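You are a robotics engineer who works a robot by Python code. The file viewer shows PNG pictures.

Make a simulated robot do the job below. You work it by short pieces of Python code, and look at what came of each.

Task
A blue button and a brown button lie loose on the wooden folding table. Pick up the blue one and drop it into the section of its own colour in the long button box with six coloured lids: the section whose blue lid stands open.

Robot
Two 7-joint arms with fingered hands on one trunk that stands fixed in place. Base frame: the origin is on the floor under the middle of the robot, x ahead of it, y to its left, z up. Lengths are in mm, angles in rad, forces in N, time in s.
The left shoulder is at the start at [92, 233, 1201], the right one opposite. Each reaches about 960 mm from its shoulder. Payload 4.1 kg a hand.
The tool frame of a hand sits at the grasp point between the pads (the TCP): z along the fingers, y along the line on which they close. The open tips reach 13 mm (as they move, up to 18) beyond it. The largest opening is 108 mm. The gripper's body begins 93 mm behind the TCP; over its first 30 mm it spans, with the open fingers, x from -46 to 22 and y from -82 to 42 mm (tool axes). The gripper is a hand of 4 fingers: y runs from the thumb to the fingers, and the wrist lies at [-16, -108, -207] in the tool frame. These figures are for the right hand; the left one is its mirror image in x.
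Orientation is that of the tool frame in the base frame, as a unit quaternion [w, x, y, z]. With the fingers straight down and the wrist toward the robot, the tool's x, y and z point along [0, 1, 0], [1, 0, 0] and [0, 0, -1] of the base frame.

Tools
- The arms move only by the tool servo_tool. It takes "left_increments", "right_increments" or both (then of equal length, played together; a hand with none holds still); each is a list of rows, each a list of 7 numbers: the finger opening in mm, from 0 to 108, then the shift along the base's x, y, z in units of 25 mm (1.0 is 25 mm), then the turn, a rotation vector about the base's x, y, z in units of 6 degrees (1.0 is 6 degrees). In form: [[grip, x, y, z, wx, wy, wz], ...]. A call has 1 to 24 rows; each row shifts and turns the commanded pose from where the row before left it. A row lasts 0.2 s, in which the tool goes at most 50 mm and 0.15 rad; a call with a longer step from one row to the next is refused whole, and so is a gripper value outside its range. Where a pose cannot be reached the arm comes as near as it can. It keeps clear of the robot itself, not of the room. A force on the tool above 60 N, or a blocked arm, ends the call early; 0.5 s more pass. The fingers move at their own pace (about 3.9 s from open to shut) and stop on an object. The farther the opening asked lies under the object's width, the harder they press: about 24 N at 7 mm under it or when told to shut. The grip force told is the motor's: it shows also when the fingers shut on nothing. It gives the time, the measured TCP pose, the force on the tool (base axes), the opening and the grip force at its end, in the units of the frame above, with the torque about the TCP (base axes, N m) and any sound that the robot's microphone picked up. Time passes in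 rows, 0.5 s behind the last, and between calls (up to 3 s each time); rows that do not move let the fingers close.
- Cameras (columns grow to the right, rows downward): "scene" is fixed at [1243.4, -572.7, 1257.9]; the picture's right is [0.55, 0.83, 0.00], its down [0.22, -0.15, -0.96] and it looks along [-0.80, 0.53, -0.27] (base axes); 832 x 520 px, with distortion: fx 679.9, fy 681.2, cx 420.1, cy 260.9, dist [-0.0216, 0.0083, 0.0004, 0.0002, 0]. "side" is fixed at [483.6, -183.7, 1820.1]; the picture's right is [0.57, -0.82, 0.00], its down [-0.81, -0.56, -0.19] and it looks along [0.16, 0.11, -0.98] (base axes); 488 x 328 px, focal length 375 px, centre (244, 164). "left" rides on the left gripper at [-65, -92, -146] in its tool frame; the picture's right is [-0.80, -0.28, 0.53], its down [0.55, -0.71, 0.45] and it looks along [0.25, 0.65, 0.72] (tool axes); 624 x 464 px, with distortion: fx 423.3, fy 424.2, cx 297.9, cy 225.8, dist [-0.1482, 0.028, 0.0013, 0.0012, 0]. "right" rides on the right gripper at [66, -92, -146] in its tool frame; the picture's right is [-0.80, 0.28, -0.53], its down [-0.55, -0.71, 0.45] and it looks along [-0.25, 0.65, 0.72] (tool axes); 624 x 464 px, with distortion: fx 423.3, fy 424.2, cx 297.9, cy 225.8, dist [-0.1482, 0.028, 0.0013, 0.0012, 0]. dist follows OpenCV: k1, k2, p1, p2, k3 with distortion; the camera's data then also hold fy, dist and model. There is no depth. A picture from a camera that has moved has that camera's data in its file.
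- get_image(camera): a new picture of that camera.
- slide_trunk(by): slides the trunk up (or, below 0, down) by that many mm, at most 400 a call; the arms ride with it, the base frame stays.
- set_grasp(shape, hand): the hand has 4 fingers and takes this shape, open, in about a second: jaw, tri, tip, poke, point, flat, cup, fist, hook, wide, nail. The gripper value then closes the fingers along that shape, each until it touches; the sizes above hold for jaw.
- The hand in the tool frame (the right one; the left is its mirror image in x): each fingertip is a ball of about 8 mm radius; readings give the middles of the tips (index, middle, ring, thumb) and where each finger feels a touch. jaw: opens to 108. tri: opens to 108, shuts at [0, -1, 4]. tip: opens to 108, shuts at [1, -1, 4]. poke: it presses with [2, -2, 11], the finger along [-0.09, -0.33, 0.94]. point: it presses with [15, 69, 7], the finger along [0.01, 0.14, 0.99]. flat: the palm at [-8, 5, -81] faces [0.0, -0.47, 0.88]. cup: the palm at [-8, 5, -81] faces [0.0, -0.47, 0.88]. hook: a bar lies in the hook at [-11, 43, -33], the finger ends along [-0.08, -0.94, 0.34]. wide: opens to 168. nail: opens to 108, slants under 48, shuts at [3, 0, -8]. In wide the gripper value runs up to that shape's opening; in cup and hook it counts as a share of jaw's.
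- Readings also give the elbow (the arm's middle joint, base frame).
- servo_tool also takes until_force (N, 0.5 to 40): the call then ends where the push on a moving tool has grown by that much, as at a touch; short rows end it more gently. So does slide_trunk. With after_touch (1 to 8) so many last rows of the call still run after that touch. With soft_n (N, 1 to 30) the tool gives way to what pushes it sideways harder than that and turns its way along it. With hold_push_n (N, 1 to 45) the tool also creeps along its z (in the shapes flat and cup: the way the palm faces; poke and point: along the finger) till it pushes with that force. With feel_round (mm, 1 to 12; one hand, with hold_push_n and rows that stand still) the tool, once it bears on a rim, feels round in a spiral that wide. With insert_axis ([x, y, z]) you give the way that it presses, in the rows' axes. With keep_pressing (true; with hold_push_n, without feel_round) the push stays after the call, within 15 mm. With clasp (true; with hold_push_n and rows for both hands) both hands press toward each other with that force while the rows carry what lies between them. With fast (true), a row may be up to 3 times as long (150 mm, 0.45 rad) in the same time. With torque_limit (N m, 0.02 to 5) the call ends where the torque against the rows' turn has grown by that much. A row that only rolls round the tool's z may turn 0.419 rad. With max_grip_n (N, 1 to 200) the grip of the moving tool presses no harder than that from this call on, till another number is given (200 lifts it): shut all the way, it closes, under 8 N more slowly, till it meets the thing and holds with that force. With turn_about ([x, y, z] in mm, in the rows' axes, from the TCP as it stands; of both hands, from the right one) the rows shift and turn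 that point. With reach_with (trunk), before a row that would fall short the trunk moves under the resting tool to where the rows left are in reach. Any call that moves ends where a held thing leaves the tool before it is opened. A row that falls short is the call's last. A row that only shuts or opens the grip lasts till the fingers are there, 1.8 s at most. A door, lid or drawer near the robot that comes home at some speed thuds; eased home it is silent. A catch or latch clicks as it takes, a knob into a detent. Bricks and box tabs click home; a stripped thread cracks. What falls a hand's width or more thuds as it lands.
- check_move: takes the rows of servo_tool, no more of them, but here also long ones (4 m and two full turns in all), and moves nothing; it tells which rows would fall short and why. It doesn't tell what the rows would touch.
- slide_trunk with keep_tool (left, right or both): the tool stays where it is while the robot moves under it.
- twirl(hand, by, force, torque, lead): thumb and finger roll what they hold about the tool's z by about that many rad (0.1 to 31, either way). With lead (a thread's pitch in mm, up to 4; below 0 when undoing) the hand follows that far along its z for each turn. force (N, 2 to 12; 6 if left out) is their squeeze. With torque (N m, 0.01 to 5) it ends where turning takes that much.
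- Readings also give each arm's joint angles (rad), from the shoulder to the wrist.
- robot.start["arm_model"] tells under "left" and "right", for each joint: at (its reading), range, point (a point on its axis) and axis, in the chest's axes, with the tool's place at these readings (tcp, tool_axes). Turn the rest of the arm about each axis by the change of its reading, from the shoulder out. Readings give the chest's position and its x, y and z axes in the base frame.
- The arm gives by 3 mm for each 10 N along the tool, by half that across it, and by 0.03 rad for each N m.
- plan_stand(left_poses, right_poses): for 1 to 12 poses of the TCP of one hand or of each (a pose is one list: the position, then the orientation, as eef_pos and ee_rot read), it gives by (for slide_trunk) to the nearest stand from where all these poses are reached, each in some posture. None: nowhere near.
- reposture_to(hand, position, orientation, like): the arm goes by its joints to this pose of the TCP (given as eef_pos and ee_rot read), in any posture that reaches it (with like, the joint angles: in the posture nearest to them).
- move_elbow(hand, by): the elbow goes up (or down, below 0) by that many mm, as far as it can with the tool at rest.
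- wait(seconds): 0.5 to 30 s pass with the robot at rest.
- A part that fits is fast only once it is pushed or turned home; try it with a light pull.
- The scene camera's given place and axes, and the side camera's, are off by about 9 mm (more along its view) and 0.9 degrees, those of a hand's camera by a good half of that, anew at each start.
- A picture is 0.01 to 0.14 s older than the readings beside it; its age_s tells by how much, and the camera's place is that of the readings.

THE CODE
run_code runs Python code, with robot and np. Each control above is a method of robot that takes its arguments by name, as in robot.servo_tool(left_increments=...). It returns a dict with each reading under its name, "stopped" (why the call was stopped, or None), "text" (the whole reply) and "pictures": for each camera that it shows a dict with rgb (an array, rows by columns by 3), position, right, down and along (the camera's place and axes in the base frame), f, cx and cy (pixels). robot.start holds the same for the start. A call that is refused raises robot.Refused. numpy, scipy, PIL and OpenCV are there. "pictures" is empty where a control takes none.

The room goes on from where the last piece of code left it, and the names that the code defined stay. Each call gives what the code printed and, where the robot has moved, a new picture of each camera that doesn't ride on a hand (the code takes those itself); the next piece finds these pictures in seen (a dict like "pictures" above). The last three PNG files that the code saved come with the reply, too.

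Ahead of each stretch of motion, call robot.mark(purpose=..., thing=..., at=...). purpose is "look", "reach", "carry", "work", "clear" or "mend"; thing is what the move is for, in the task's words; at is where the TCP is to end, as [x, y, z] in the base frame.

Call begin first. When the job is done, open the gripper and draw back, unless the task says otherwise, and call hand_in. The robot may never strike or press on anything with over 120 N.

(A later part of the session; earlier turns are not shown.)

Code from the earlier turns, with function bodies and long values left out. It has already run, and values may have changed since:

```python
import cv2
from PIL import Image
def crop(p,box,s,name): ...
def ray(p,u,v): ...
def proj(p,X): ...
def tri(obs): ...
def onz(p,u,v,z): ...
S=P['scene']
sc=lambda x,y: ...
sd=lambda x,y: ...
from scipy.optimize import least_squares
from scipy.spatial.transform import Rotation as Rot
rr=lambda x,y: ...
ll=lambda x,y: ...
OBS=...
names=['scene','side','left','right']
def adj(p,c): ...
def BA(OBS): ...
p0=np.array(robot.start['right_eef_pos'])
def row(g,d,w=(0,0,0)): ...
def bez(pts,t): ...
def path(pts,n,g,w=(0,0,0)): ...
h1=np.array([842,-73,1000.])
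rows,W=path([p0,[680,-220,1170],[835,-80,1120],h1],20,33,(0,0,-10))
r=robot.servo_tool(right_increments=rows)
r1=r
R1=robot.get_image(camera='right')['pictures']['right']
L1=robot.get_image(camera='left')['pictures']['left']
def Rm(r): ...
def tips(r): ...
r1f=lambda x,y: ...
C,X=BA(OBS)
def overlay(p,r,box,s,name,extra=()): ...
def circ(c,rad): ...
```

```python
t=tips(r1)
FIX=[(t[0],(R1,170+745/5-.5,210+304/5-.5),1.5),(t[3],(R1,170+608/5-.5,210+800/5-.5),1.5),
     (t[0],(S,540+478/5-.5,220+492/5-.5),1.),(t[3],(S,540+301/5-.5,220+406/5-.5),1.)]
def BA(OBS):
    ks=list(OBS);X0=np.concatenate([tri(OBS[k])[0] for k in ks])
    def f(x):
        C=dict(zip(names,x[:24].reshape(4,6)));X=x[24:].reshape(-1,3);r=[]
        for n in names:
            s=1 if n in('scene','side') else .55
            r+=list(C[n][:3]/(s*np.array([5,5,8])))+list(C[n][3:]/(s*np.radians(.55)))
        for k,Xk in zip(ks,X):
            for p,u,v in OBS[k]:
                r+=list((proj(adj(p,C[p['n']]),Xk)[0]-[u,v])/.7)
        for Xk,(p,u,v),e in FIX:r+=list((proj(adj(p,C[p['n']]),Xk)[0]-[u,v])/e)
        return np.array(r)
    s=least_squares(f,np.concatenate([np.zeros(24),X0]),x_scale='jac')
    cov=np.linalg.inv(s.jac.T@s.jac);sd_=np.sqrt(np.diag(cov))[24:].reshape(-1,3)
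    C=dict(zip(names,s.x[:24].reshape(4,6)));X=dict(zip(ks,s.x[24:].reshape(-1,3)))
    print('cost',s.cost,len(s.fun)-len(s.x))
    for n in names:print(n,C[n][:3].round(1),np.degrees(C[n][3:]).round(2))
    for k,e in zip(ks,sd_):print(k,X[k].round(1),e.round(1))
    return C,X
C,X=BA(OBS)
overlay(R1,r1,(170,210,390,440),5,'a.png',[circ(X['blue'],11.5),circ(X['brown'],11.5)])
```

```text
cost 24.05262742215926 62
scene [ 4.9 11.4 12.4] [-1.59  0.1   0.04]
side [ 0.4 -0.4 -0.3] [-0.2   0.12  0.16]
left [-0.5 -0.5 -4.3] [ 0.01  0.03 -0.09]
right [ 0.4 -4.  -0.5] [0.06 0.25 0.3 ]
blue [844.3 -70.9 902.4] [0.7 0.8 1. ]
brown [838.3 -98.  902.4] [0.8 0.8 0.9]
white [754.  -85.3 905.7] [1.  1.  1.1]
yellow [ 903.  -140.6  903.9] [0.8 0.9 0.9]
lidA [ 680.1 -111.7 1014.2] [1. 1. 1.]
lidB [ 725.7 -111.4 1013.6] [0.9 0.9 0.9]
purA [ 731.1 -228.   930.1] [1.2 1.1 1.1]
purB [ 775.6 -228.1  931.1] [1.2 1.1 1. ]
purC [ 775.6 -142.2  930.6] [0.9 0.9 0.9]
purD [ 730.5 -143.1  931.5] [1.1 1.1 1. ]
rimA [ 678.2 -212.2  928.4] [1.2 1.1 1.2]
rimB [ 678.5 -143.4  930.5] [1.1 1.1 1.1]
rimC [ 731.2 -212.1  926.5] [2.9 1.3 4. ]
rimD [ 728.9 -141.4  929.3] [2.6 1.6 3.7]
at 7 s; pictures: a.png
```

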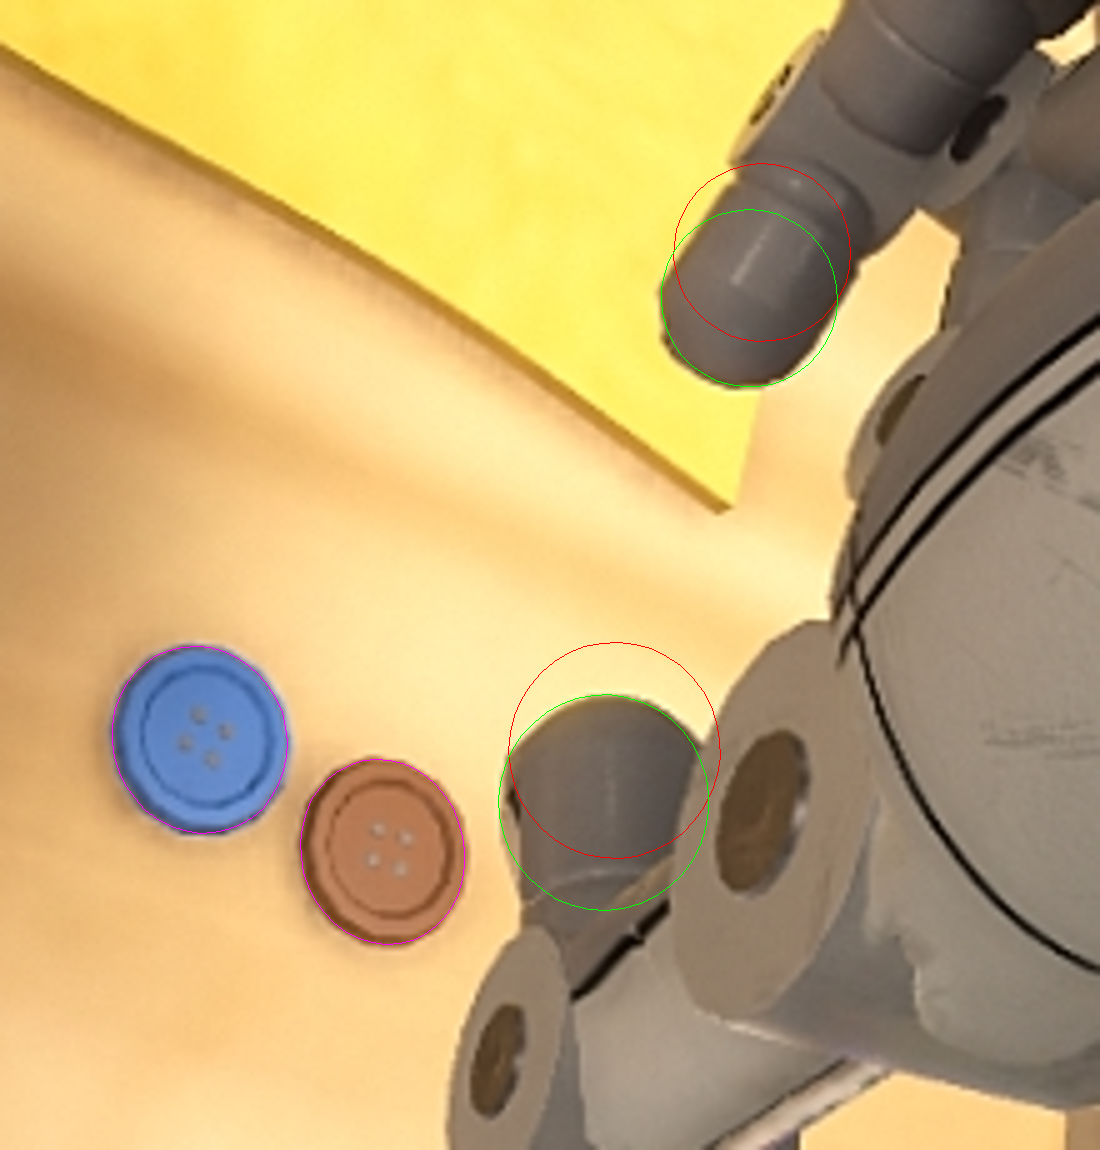

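```python
p=np.array(r1['right_eef_pos']);g=np.array([844.6,-72.3,907.5])
robot.mark(purpose='reach',thing='blue button',at=[844.6,-72.3,900])
rows,W=path([p,[g[0],g[1],960],g],10,33)
r2=robot.servo_tool(right_increments=rows)
def show(r):
    print(r['stopped']);print('\n'.join(l for l in r['text'].split('\n') if not l.startswith('left_')))
show(r2)
R2=robot.get_image(camera='right')['pictures']['right'];R2['n']='right'
S2=robot.get_image(camera='scene')['pictures']['scene'];S2['n']='scene'
overlay(R2,r2,(200,210,400,440),5,'a.png',[circ(X['blue'],11.5),circ(X['brown'],11.5)])
overlay(S2,r2,(540,330,700,450),6,'b.png',[circ(X['blue'],11.5)])
print(tips(r2),tips(r2)[[0,3]].mean(0))
```

```text
None
clock: 9.0
right_eef_pos: [845.2, -70.8, 909.2]
right_ee_rot: [-0.002, 0.764, 0.646, -0.002]
right_contact_force: [-0.1, -0.6, 0.8]
right_ft_torque: [0.0, 0.03, -0.02]
right_finger_gap: 33.8
right_grip_force: 0.1
right_shape: nail
right_fingertips: [[1.0, 24.4, -7.7], [-10.3, -4.1, -51.4], [-26.0, -6.6, -59.7], [0.4, -25.5, -8.9]]
right_joint angles: [1.304, 0.4, -0.848, 0.808, -2.447, 1.208, -2.356]
right_elbow: [464.8, -273.5, 1124.3]
right joints allow a turn about the tool's z of: [0.698, -0.349]
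trunk travel left (down, up): [-688.0, 252.0]
chest position: [6.4, 1.9, 1182.1]
chest axes: [[1.0, 0.0, -0.0052], [0.0, 1.0, -0.0006], [0.0052, 0.0006, 1.0]]
[[869.4698048  -73.87307586 916.76192963]
 [839.73472858 -80.29950211 960.62713552]
 [834.70680306 -95.3695055  968.94849134]
 [820.17173683 -66.17139358 918.24334259]] [844.82077081 -70.02223472 917.50263611]
at 9 s; pictures: scene, side, a.png, b.png
```

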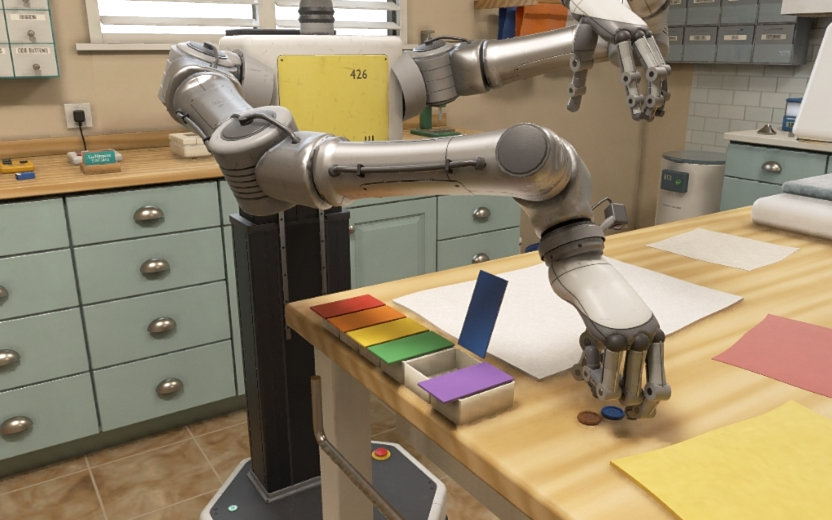

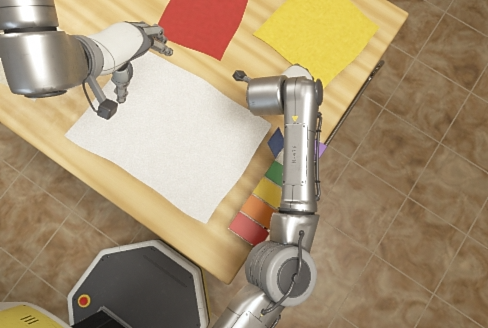

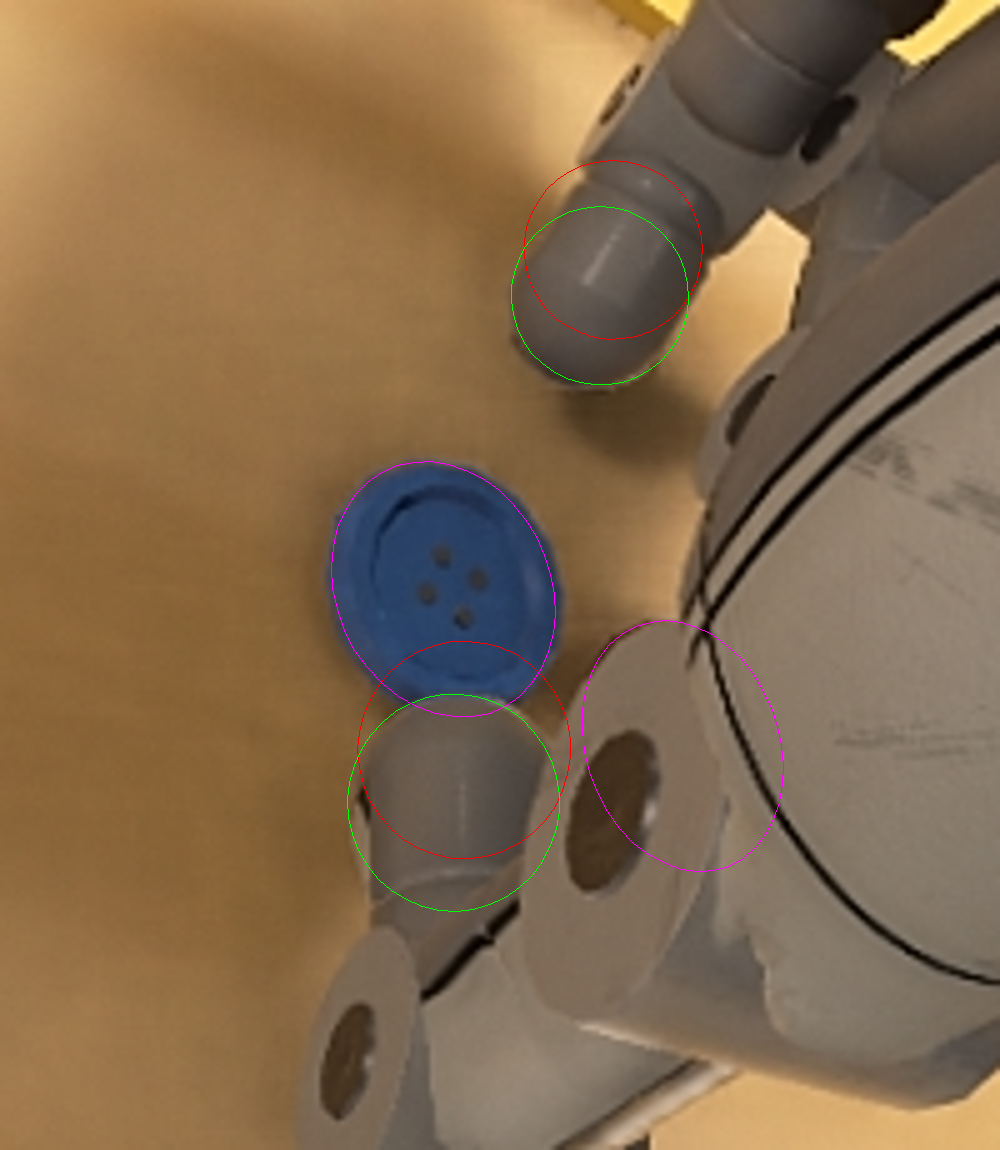

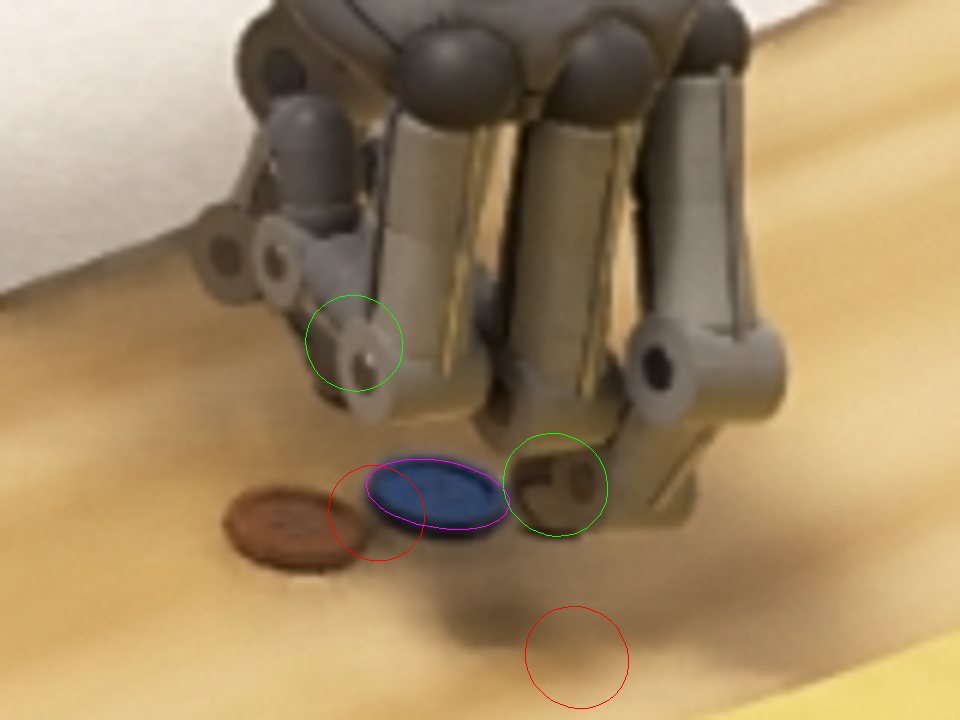

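```python
robot.mark(purpose='reach',thing='blue button',at=[844.6,-72.2,900])
rows=[row(33,(-.3,-.7,-2.5))]*2+[row(33,(0,0,-1))]*9
r3=robot.servo_tool(right_increments=rows,until_force=3)
show(r3)
if r3['stopped'] and 896<r3['right_eef_pos'][2]<903:
    r4=robot.servo_tool(right_increments=[row(0,(0,0,0))]*8,max_grip_n=5,hold_push_n=3)
    show(r4)
else: r4=r3
R4=robot.get_image(camera='right')['pictures']['right'];R4['n']='right'
S4=robot.get_image(camera='scene')['pictures']['scene'];S4['n']='scene'
crop(R4,(200,210,400,440),4,'a.png');crop(S4,(540,330,700,450),6,'b.png')
```

```text
stopped in row 7 (right hand): the force on the tool changed by as much as was asked; the commanded pose now lies on the row's line, as far along as the tool got
clock: 11.0
right_eef_pos: [844.8, -73.4, 901.2]
right_ee_rot: [0.001, 0.764, 0.645, -0.001]
right_contact_force: [0.2, 0.5, 2.6]
right_ft_torque: [0.02, -0.06, 0.01]
right_finger_gap: 33.0
right_grip_force: 0.0
right_shape: nail
right_fingertips: [[1.0, 24.4, -7.7], [-10.3, -4.1, -51.4], [-26.0, -6.6, -59.7], [0.4, -25.5, -8.9]]
right_touch: [[5.0, 21.2, 1.2], -, -, -]
right_joint angles: [1.293, 0.401, -0.855, 0.813, -2.449, 1.197, -2.349]
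right_elbow: [464.0, -272.5, 1119.1]
right joints allow a turn about the tool's z of: [0.698, -0.349]
trunk travel left (down, up): [-688.0, 252.0]
chest position: [6.0, 1.8, 1182.1]
chest axes: [[1.0, 0.0, -0.0049], [0.0, 1.0, -0.0006], [0.0049, 0.0006, 1.0]]
stopped in row 7 (right hand): the force on the tool changed by as much as was asked; the commanded pose now lies on the row's line, as far along as the tool got
None
clock: 13.6
right_eef_pos: [844.4, -73.9, 901.4]
right_ee_rot: [-0.001, 0.767, 0.642, -0.002]
right_contact_force: [-0.6, 0.6, 3.1]
right_mean force: [-0.05, 0.07, 2.97]
right_ft_torque: [0.02, 0.03, 0.0]
right_finger_gap: 17.7
right_grip_force: 4.8
right_shape: nail
right_fingertips: [[1.7, 14.4, -8.0], [-8.6, -2.7, -61.2], [-27.4, -5.9, -69.3], [0.9, -17.0, -9.0]]
right_touch: [[1.0, 11.6, -2.2], -, -, [2.9, -12.2, -1.7]]
right_joint angles: [1.295, 0.401, -0.857, 0.813, -2.452, 1.201, -2.34]
right_elbow: [461.7, -275.6, 1120.4]
right joints allow a turn about the tool's z of: [0.698, -0.349]
trunk travel left (down, up): [-688.0, 252.0]
chest position: [5.8, 1.9, 1182.1]
chest axes: [[1.0, 0.0, -0.0047], [0.0, 1.0, -0.0006], [0.0047, 0.0006, 1.0]]
at 14 s; pictures: scene, side, a.png, b.png
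```

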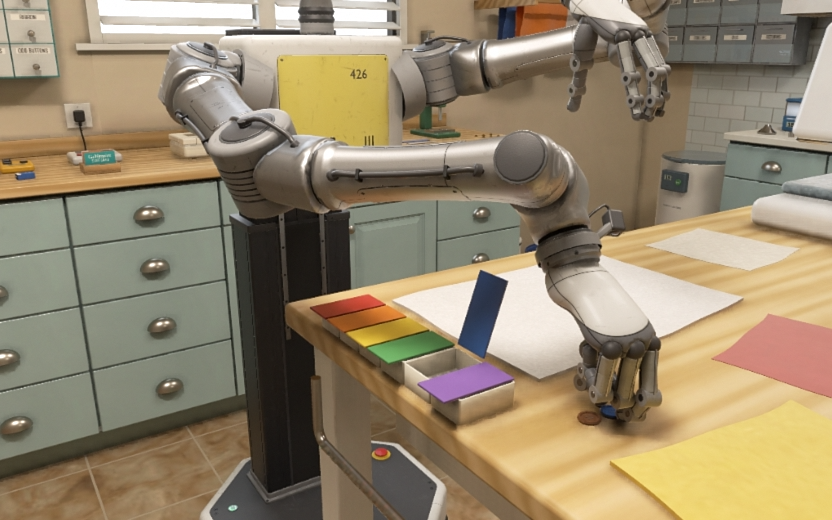

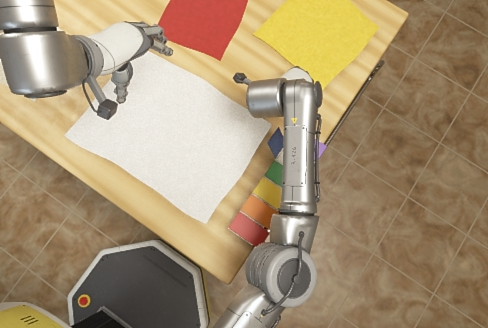

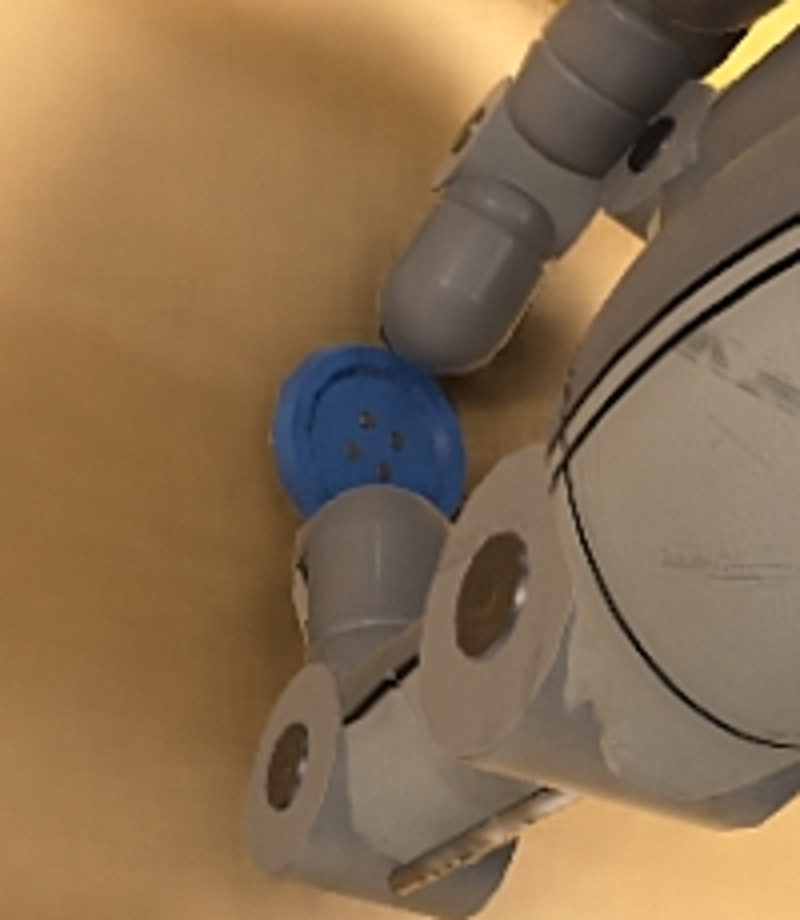

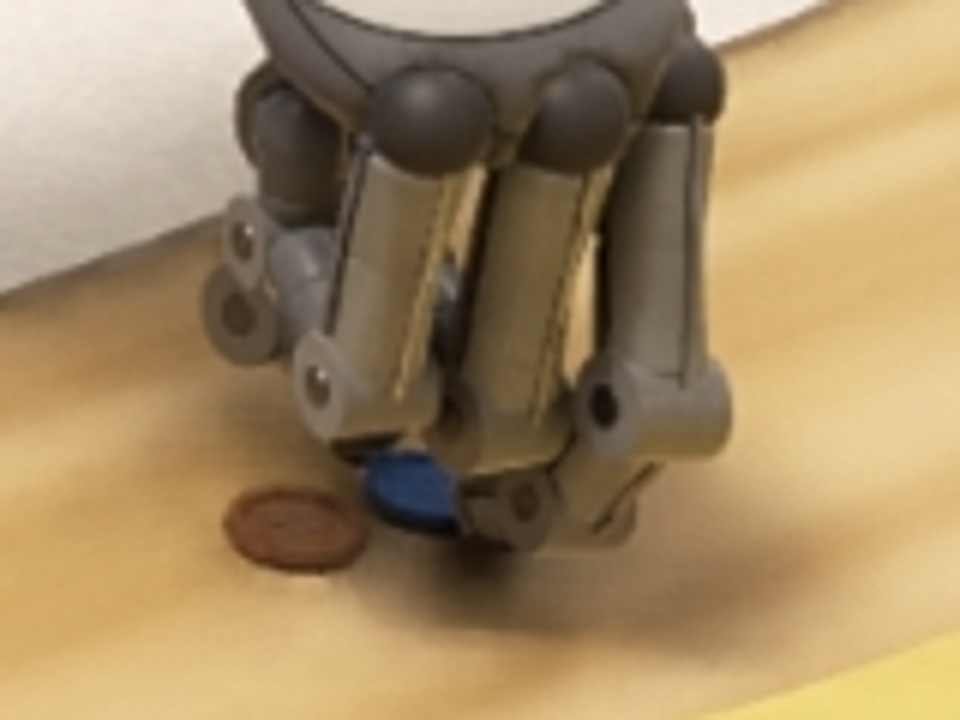

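```python
robot.mark(purpose='carry',thing='blue button',at=[844,-74,957])
r5=robot.servo_tool(right_increments=[row(0,(0,0,8))]*7)
show(r5)
R5=robot.get_image(camera='right')['pictures']['right'];R5['n']='right'
S5=robot.get_image(camera='scene')['pictures']['scene'];S5['n']='scene'
crop(R5,(200,210,400,440),4,'a.png');crop(S5,(540,300,700,450),6,'b.png')
p=np.array(r5['right_eef_pos'])
rows,W=path([p,[846,-175,970],[820,-192,970],[704,-181,955]],16,0)
print(W.round(0))
print(robot.check_move(right_increments=rows+[row(0,(0,0,-18))])['text'])
```

```text
stopped in row 3 (right hand): the held thing left the tool; the commanded pose is now the measured one
clock: 14.4
right_eef_pos: [846.3, -75.5, 922.0]
right_ee_rot: [-0.001, 0.767, 0.642, -0.002]
right_contact_force: [0.9, 0.4, 0.5]
right_ft_torque: [0.01, -0.02, -0.01]
right_finger_gap: 6.4
right_grip_force: 0.1
right_shape: nail
right_fingertips: [[2.8, 11.6, -6.9], [-9.2, -4.9, -52.7], [-26.3, -8.3, -59.5], [1.2, -12.0, -8.8]]
right_joint angles: [1.319, 0.415, -0.855, 0.822, -2.433, 1.229, -2.347]
right_elbow: [466.8, -273.6, 1130.4]
right joints allow a turn about the tool's z of: [0.698, -0.349]
trunk travel left (down, up): [-688.0, 252.0]
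chest position: [6.2, 1.8, 1182.1]
chest axes: [[1.0, 0.0, -0.005], [0.0, 1.0, -0.0005], [0.005, 0.0005, 1.0]]
stopped in row 3 (right hand): the held thing left the tool; the commanded pose is now the measured one
[[ 846.  -76.  922.]
 [ 846.  -77.  923.]
 [ 846.  -83.  926.]
 [ 846.  -93.  930.]
 [ 845. -106.  936.]
 [ 843. -121.  943.]
 [ 839. -139.  951.]
 [ 831. -157.  958.]
 [ 815. -172.  963.]
 [ 795. -180.  964.]
 [ 774. -183.  963.]
 [ 754. -184.  961.]
 [ 737. -183.  959.]
 [ 723. -183.  957.]
 [ 713. -182.  956.]
 [ 706. -181.  955.]
 [ 704. -181.  955.]]
every row is in reach
right fingertips at the last pose, as now bent (base frame): [[715.0, -179.0, 944.0], [697.0, -188.0, 989.0], [691.0, -206.0, 997.0], [692.0, -176.0, 946.0]]
at 14 s; pictures: scene, side, a.png, b.png
```

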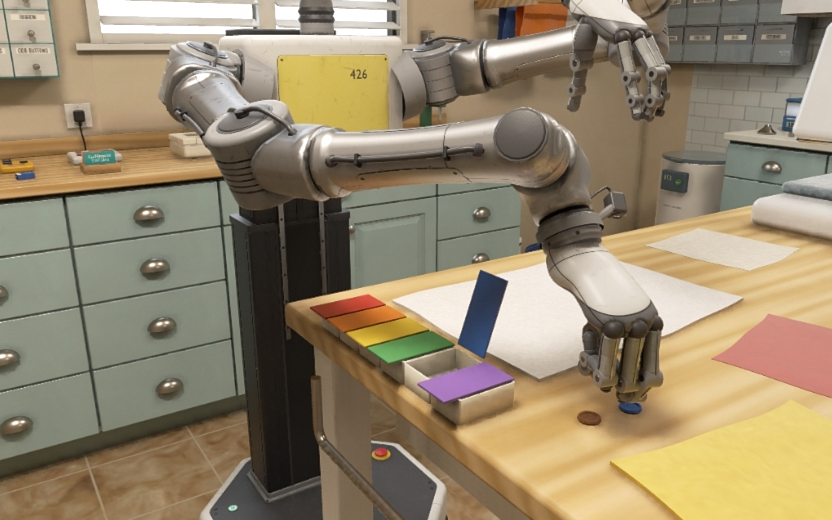

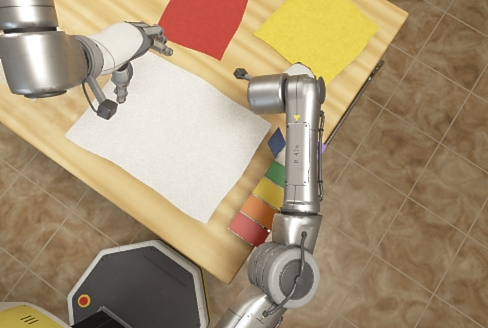

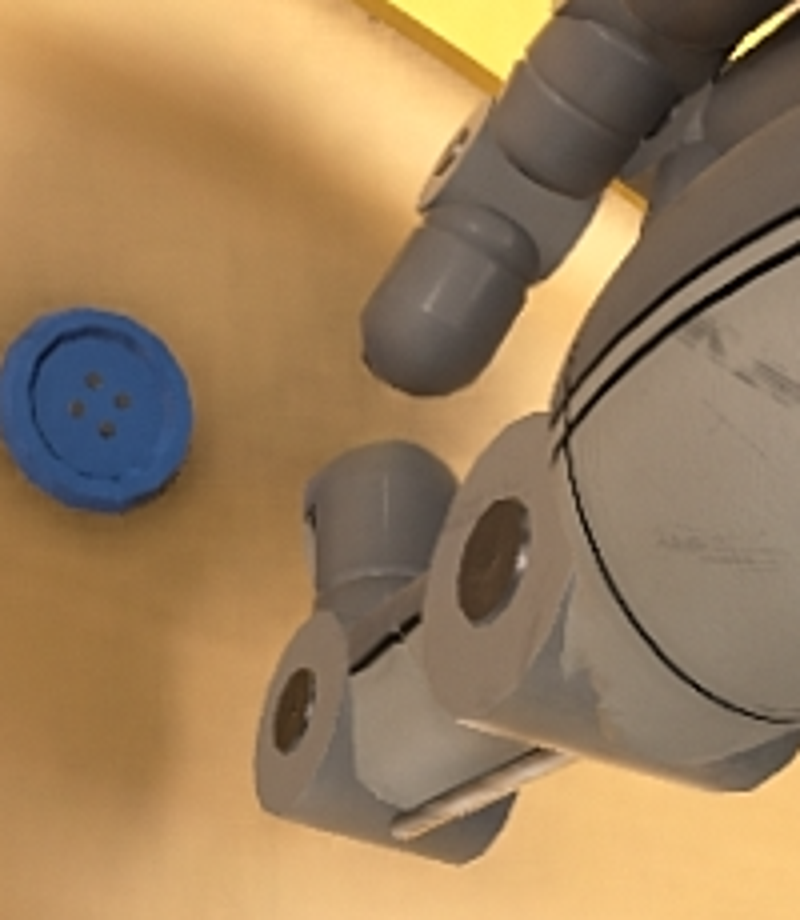

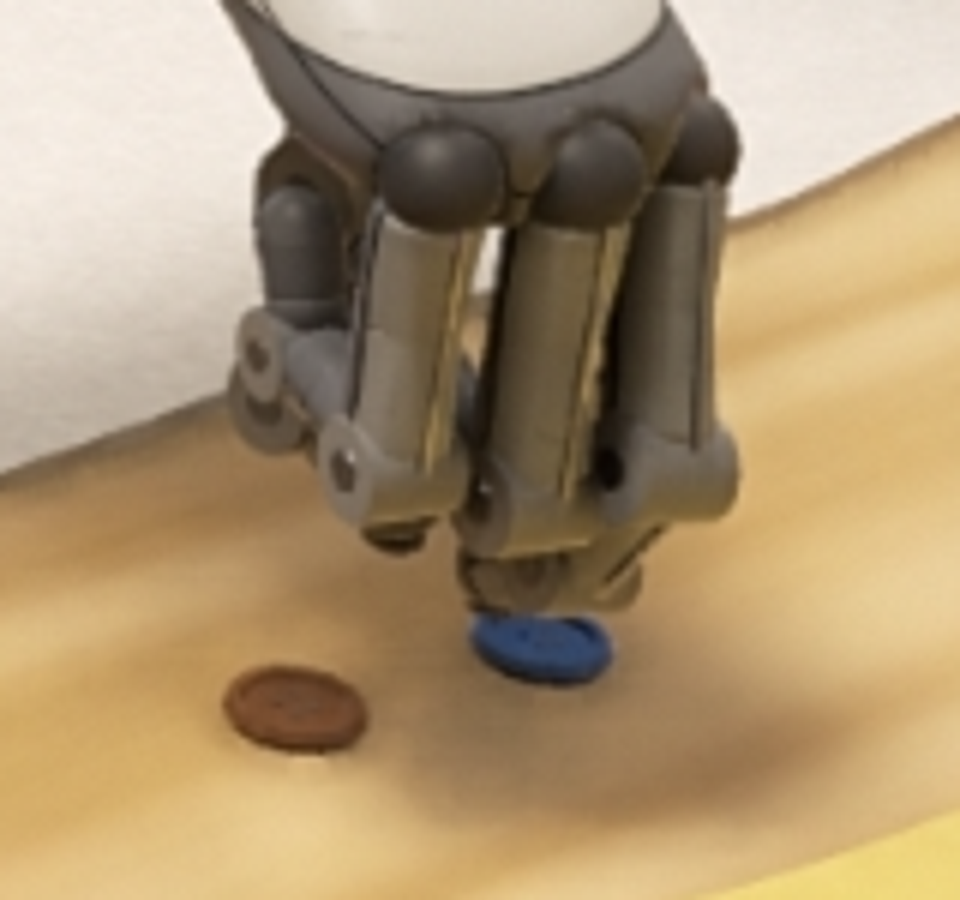

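```python
R6=robot.get_image(camera='right')['pictures']['right'];R6['n']='right'
S6=robot.get_image(camera='scene')['pictures']['scene'];S6['n']='scene'
crop(R6,(180,210,400,440),4,'a.png')
A=lambda p:adj(p,C[p['n']])
def totool(r,Xb):return (Xb-np.array(r['right_eef_pos']))@Rm(r)
h2=np.mean([(443,556),(478,579),(428,594),(462,617)],0)/5+[200,210]-.5
h4=np.mean([(367,420),(397,441),(353,451),(384,471)],0)/4+[200,210]-.5
h5=np.mean([(93,381),(123,401),(77,409),(107,430)],0)/4+[200,210]-.5
h1_=np.mean([(200,714),(226,732),(186,743),(212,760)],0)/5+[170,210]-.5
print(tri([(A(R1),*h1_),(A(R2),*h2)]))
for z in (901.5,902.5,903.5):
  for p,h,r in((R1,h1_,r1),(R2,h2,r2),(R4,h4,r4),(R5,h5,r5)):
    B=onz(A(p),*h,z);print(z,B.round(1),totool(r,B).round(1))
print(tri([(A(R5),*h5),(A(S),540+542/6-.5,300+644/6-.5)]))
crop(R4,(250,265,350,375),10,'b.png');crop(S4,(575,385,655,435),14,'c.png')
print(R6['position'],R5['position'])
```

```text
(array([844.6, -71.6, 902.2]), [0.0, 0.0])
901.5 [844.9 -71.8 901.5] [  2.1   5.8 100.2]
901.5 [844.9 -72.  901.5] [-1.3 -0.   7.7]
901.5 [843.6 -70.6 901.5] [ 3.1 -1.3 -0.1]
901.5 [847.  -48.3 901.5] [26.9 -4.  20.5]
902.5 [844.5 -71.5 902.5] [ 2.4  5.4 99.2]
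902.5 [844.4 -71.5 902.5] [-0.8 -0.6  6.7]
902.5 [843.1 -70.  902.5] [ 3.6 -1.9 -1.1]
902.5 [846.6 -48.  902.5] [27.2 -4.5 19.5]
903.5 [844.2 -71.2 903.5] [ 2.6  5.  98.2]
903.5 [843.9 -71.  903.5] [-0.4 -1.2  5.7]
903.5 [842.6 -69.5 903.5] [ 4.  -2.5 -2.1]
903.5 [846.1 -47.6 903.5] [27.4 -5.  18.5]
(array([846.9, -48.1, 901.9]), [0.1, 0.1])
[ 767.1    6.1 1067.7] [ 767.1    6.1 1067.7]
at 14 s; pictures: a.png, b.png, c.png
```

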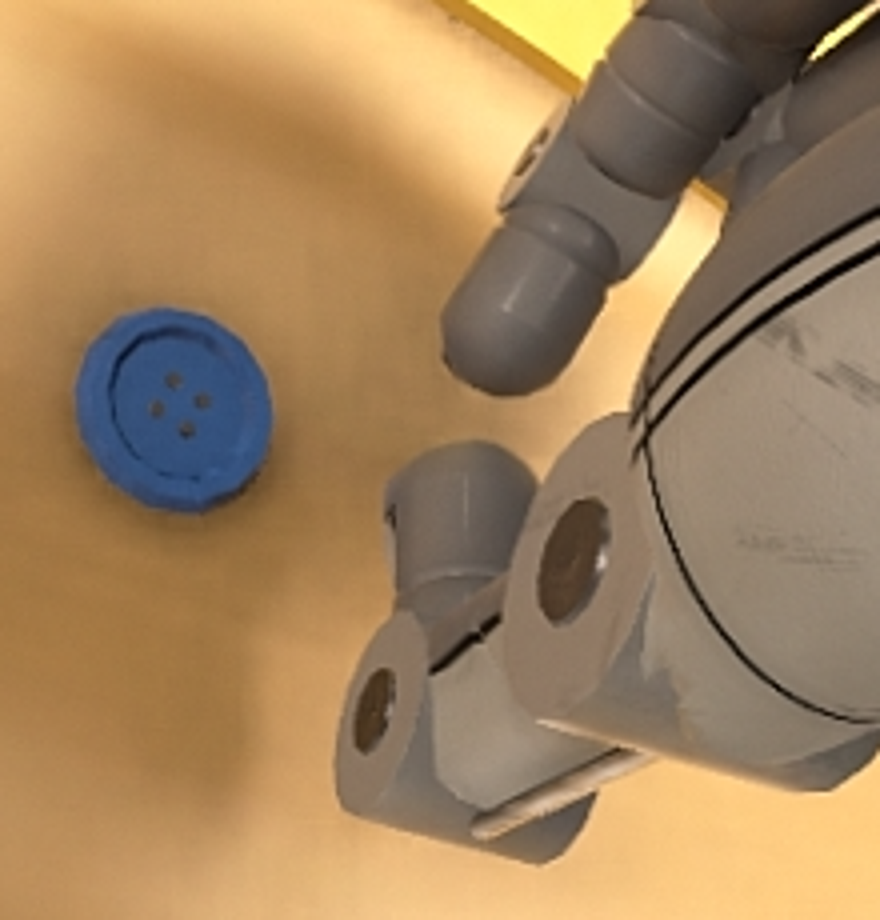

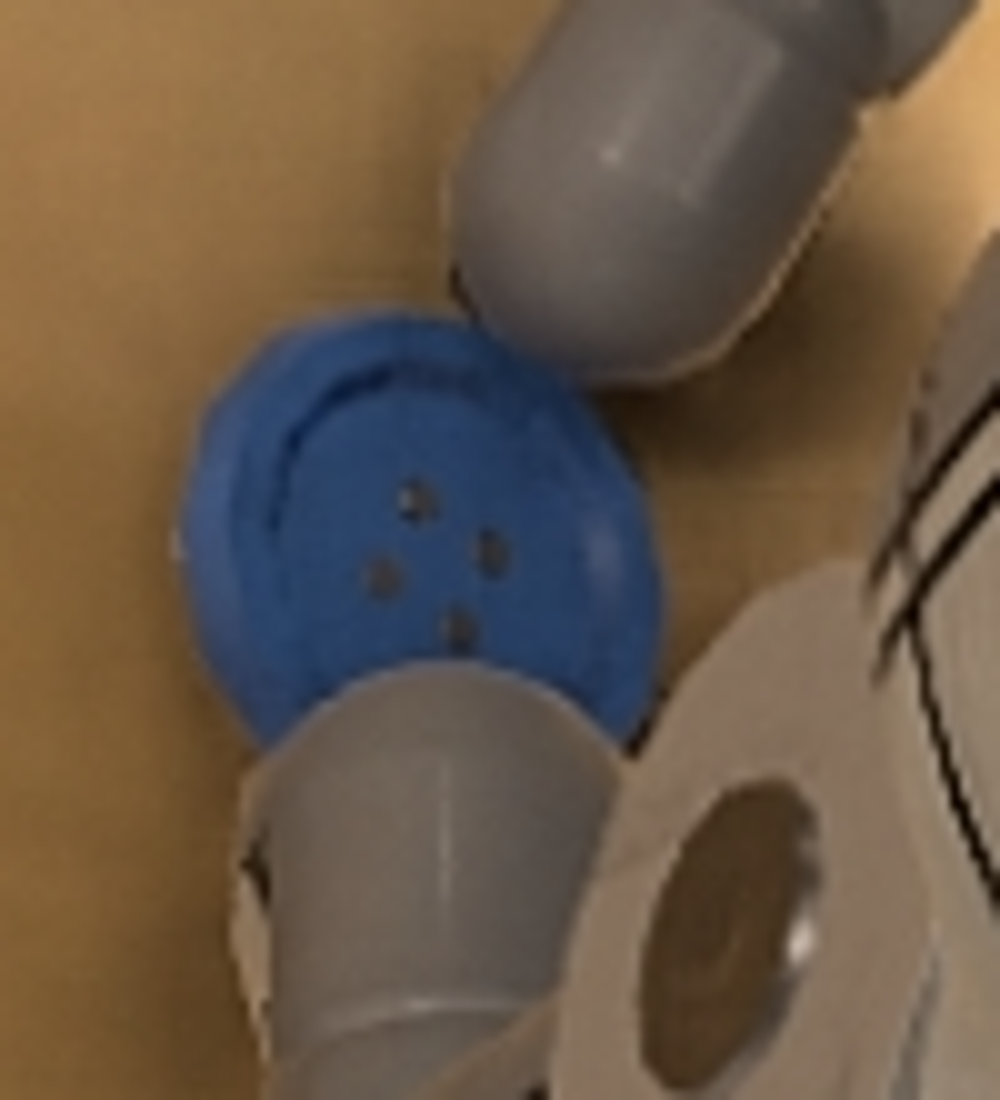

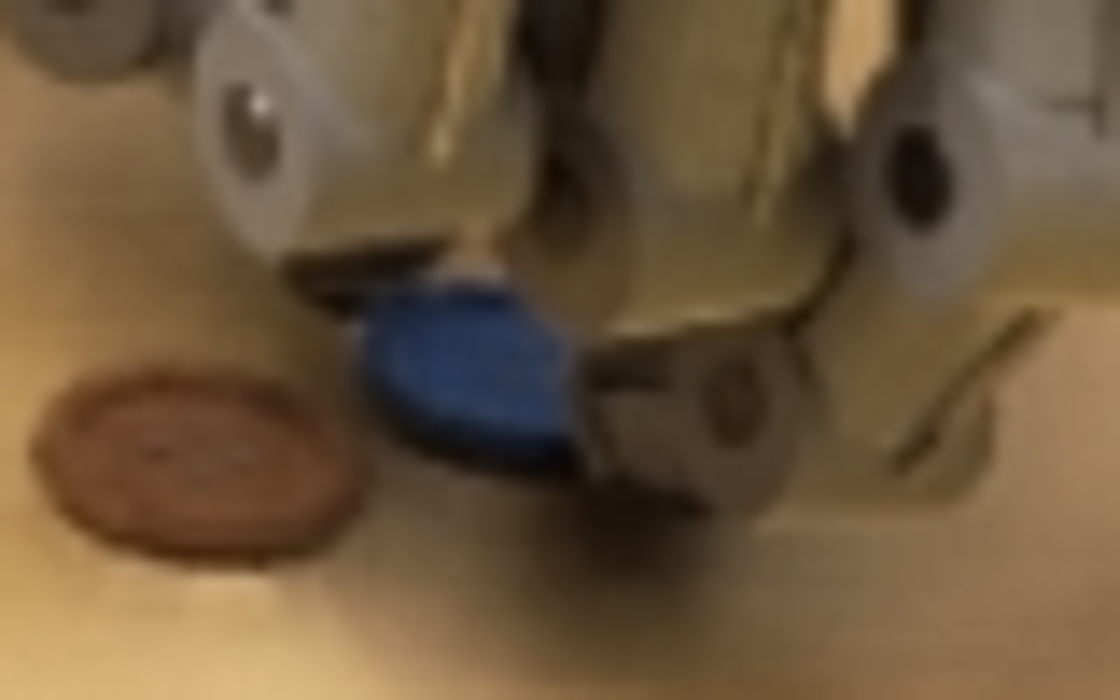

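```python
for z in (900.3,901.3,902.3):
    print(z,totool(r4,onz(A(R4),250+45.5-.5,265+29.0-.5,z)).round(1))
t=tips(r5);uv=proj(A(S),t[[0,3]]);print(uv)
ims=[robot.get_image(camera='scene')['pictures']['scene']['rgb'].astype(float) for i in range(4)]
m=np.mean(ims,0);m=255*(m/255)**.6
overlay(dict(S6,rgb=m.astype(np.uint8)),r5,(585,362,665,420),14,'a.png')
m=255*(R6['rgb']/255.)**.6
overlay(dict(R6,rgb=m.astype(np.uint8)),r5,(260,255,350,365),10,'b.png')
print(Rm(r5).round(4))
```

```text
900.3 [ 6.1 11.9  1. ]
901.3 [ 6.5 11.2  0. ]
902.3 [ 7.  10.5 -1. ]
[[623.20814756 394.44190071]
 [606.44013893 382.48599919]]
[[ 0.176   0.9844 -0.0044]
 [ 0.9844 -0.176  -0.001 ]
 [-0.0018 -0.0041 -1.    ]]
at 14 s; pictures: a.png, b.png
```

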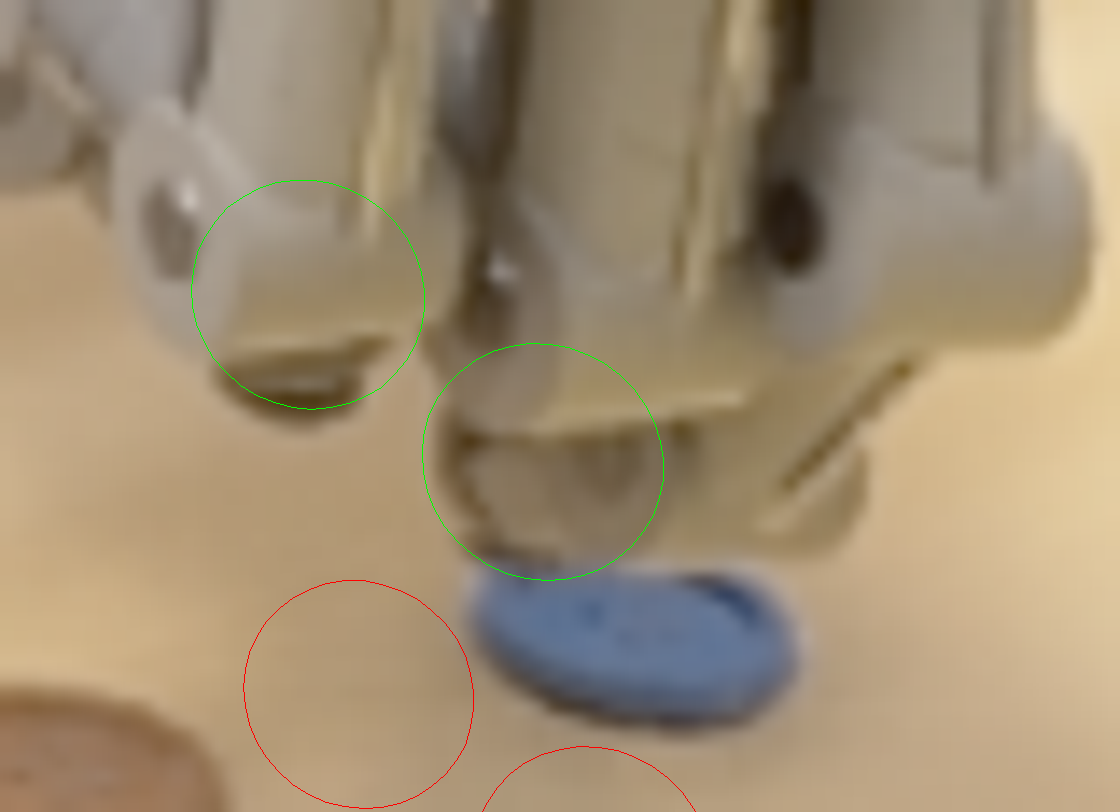

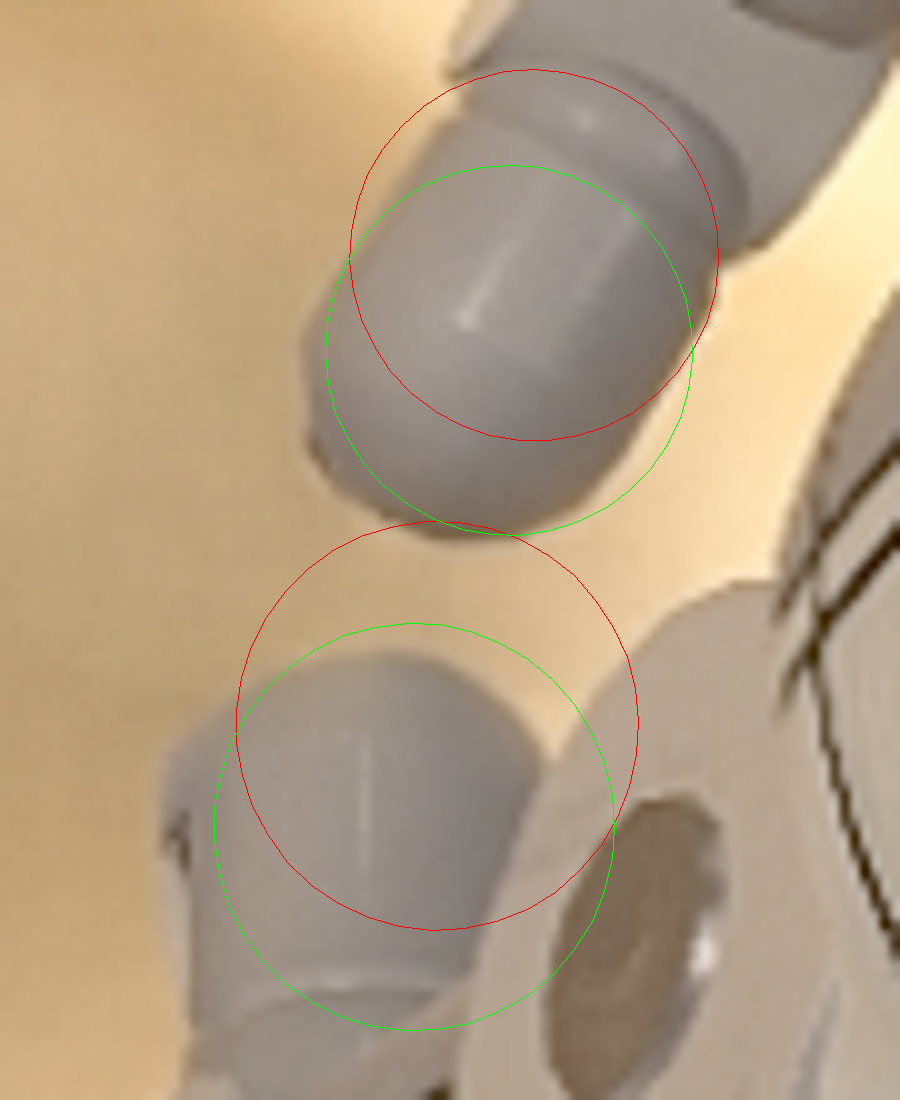

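```python
def fitball(p,r,pts,rad=8):
    rs=[ray(A(p),*q) for q in pts]
    out=[]
    for z in (-7.5,-8.5,-9.5):
        def f(x):
            c=np.array(r['right_eef_pos'])+Rm(r)@np.array([x[0],x[1],z])
            return [np.linalg.norm(np.cross(c-o,w))-x[2] for o,w in rs]
        o,w=ray(A(p),*np.mean(pts,0));c0=totool(r,o+w*170)
        c0=totool(r,onz(A(p),*np.mean(pts,0),r['right_eef_pos'][2]+8))
        s=least_squares(f,[c0[0],c0[1],8]);out.append((z,s.x.round(1)))
    return out
q4=lambda L:[(250+x/10-.5,265+y/10-.5) for x,y in L]
print(fitball(R4,r4,q4([(452,190),(455,250),(500,335),(580,380),(640,382),(715,350)])))
print(fitball(R4,r4,q4([(245,790),(300,725),(380,675),(450,660),(520,675),(590,725),(620,765)])))
m=255*(R4['rgb']/255.)**.6
overlay(dict(R4,rgb=m.astype(np.uint8)),r4,(255,260,345,380),10,'a.png',[circ(np.array([843.3,-70.2,z]),11.5) for z in (900.3,903)])
```

```text
[(-7.5, array([ 3.7, 13.8,  7.2])), (-8.5, array([ 4.1, 13.1,  7.2])), (-9.5, array([ 4.6, 12.3,  7.1]))]
[(-7.5, array([  2. , -17.8,   8.3])), (-8.5, array([  2.5, -18.4,   8.3])), (-9.5, array([  2.9, -18.9,   8.2]))]
at 14 s; pictures: a.png
```

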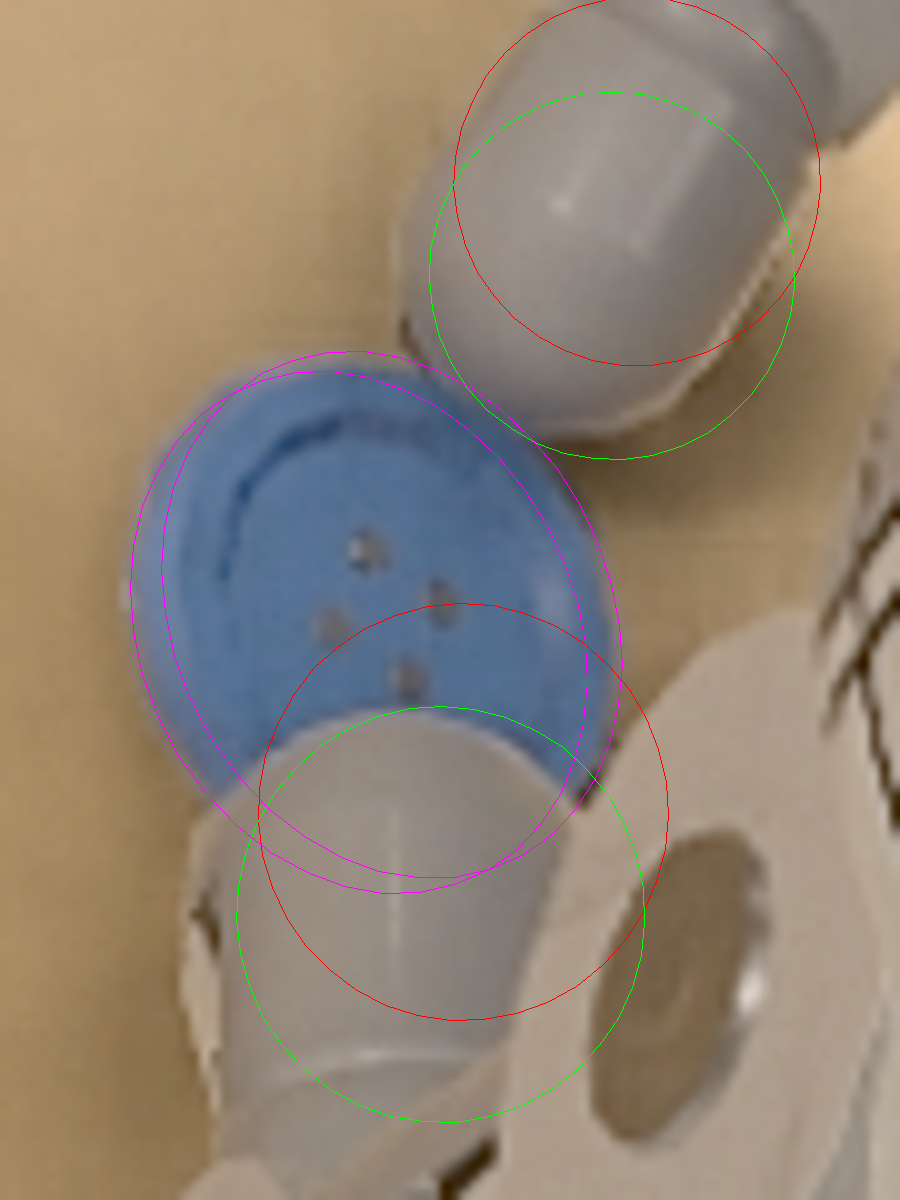

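```python
robot.mark(purpose='mend',thing='blue button',at=[847.8,-49.1,900])
p=np.array(r5['right_eef_pos']);g=np.array([847.8,-49.1,907.5])
ex=Rm(r5)[:,0]
rows,W=path([p,[g[0],g[1],923],g],9,34,-2.9*ex)
r7=robot.servo_tool(right_increments=rows)
show(r7)
R7=robot.get_image(camera='right')['pictures']['right'];R7['n']='right'
B=np.array([846.8,-48.1,902.2])
overlay(dict(R7,rgb=(255*(R7['rgb']/255.)**.7).astype(np.uint8)),r7,(240,235,360,400),7,'a.png',[circ(B,11.5),circ(B,.3)])
print(totool(r7,B),Rm(r7).round(4),tips(r7)[[0,3]])
```

```text
None
clock: 16.5
right_eef_pos: [849.8, -49.9, 909.1]
right_ee_rot: [0.018, 0.766, 0.642, 0.014]
right_contact_force: [0.1, -0.5, 0.2]
right_ft_torque: [0.0, -0.05, 0.01]
right_finger_gap: 33.4
right_grip_force: 0.1
right_shape: nail
right_fingertips: [[1.2, 25.7, -7.1], [-8.9, -4.0, -51.0], [-26.3, -8.3, -59.5], [-1.1, -25.5, -8.2]]
right_joint angles: [1.319, 0.37, -0.89, 0.813, -2.485, 1.189, -2.279]
right_elbow: [469.5, -260.4, 1124.5]
right joints allow a turn about the tool's z of: [0.698, -0.524]
trunk travel left (down, up): [-688.0, 252.0]
chest position: [6.4, 2.0, 1182.1]
chest axes: [[1.0, 0.0, -0.0052], [0.0, 1.0, -0.0006], [0.0052, 0.0006, 1.0]]
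[ 1.25931322 -3.5794685   6.74177539] [[ 0.1748  0.9836  0.0446]
 [ 0.9846 -0.1746 -0.0096]
 [-0.0017  0.0456 -0.999 ]] [[874.97151205 -53.13651965 917.3619563 ]
 [824.1605379  -46.45297046 916.1310718 ]]
at 16 s; pictures: scene, side, a.png
```

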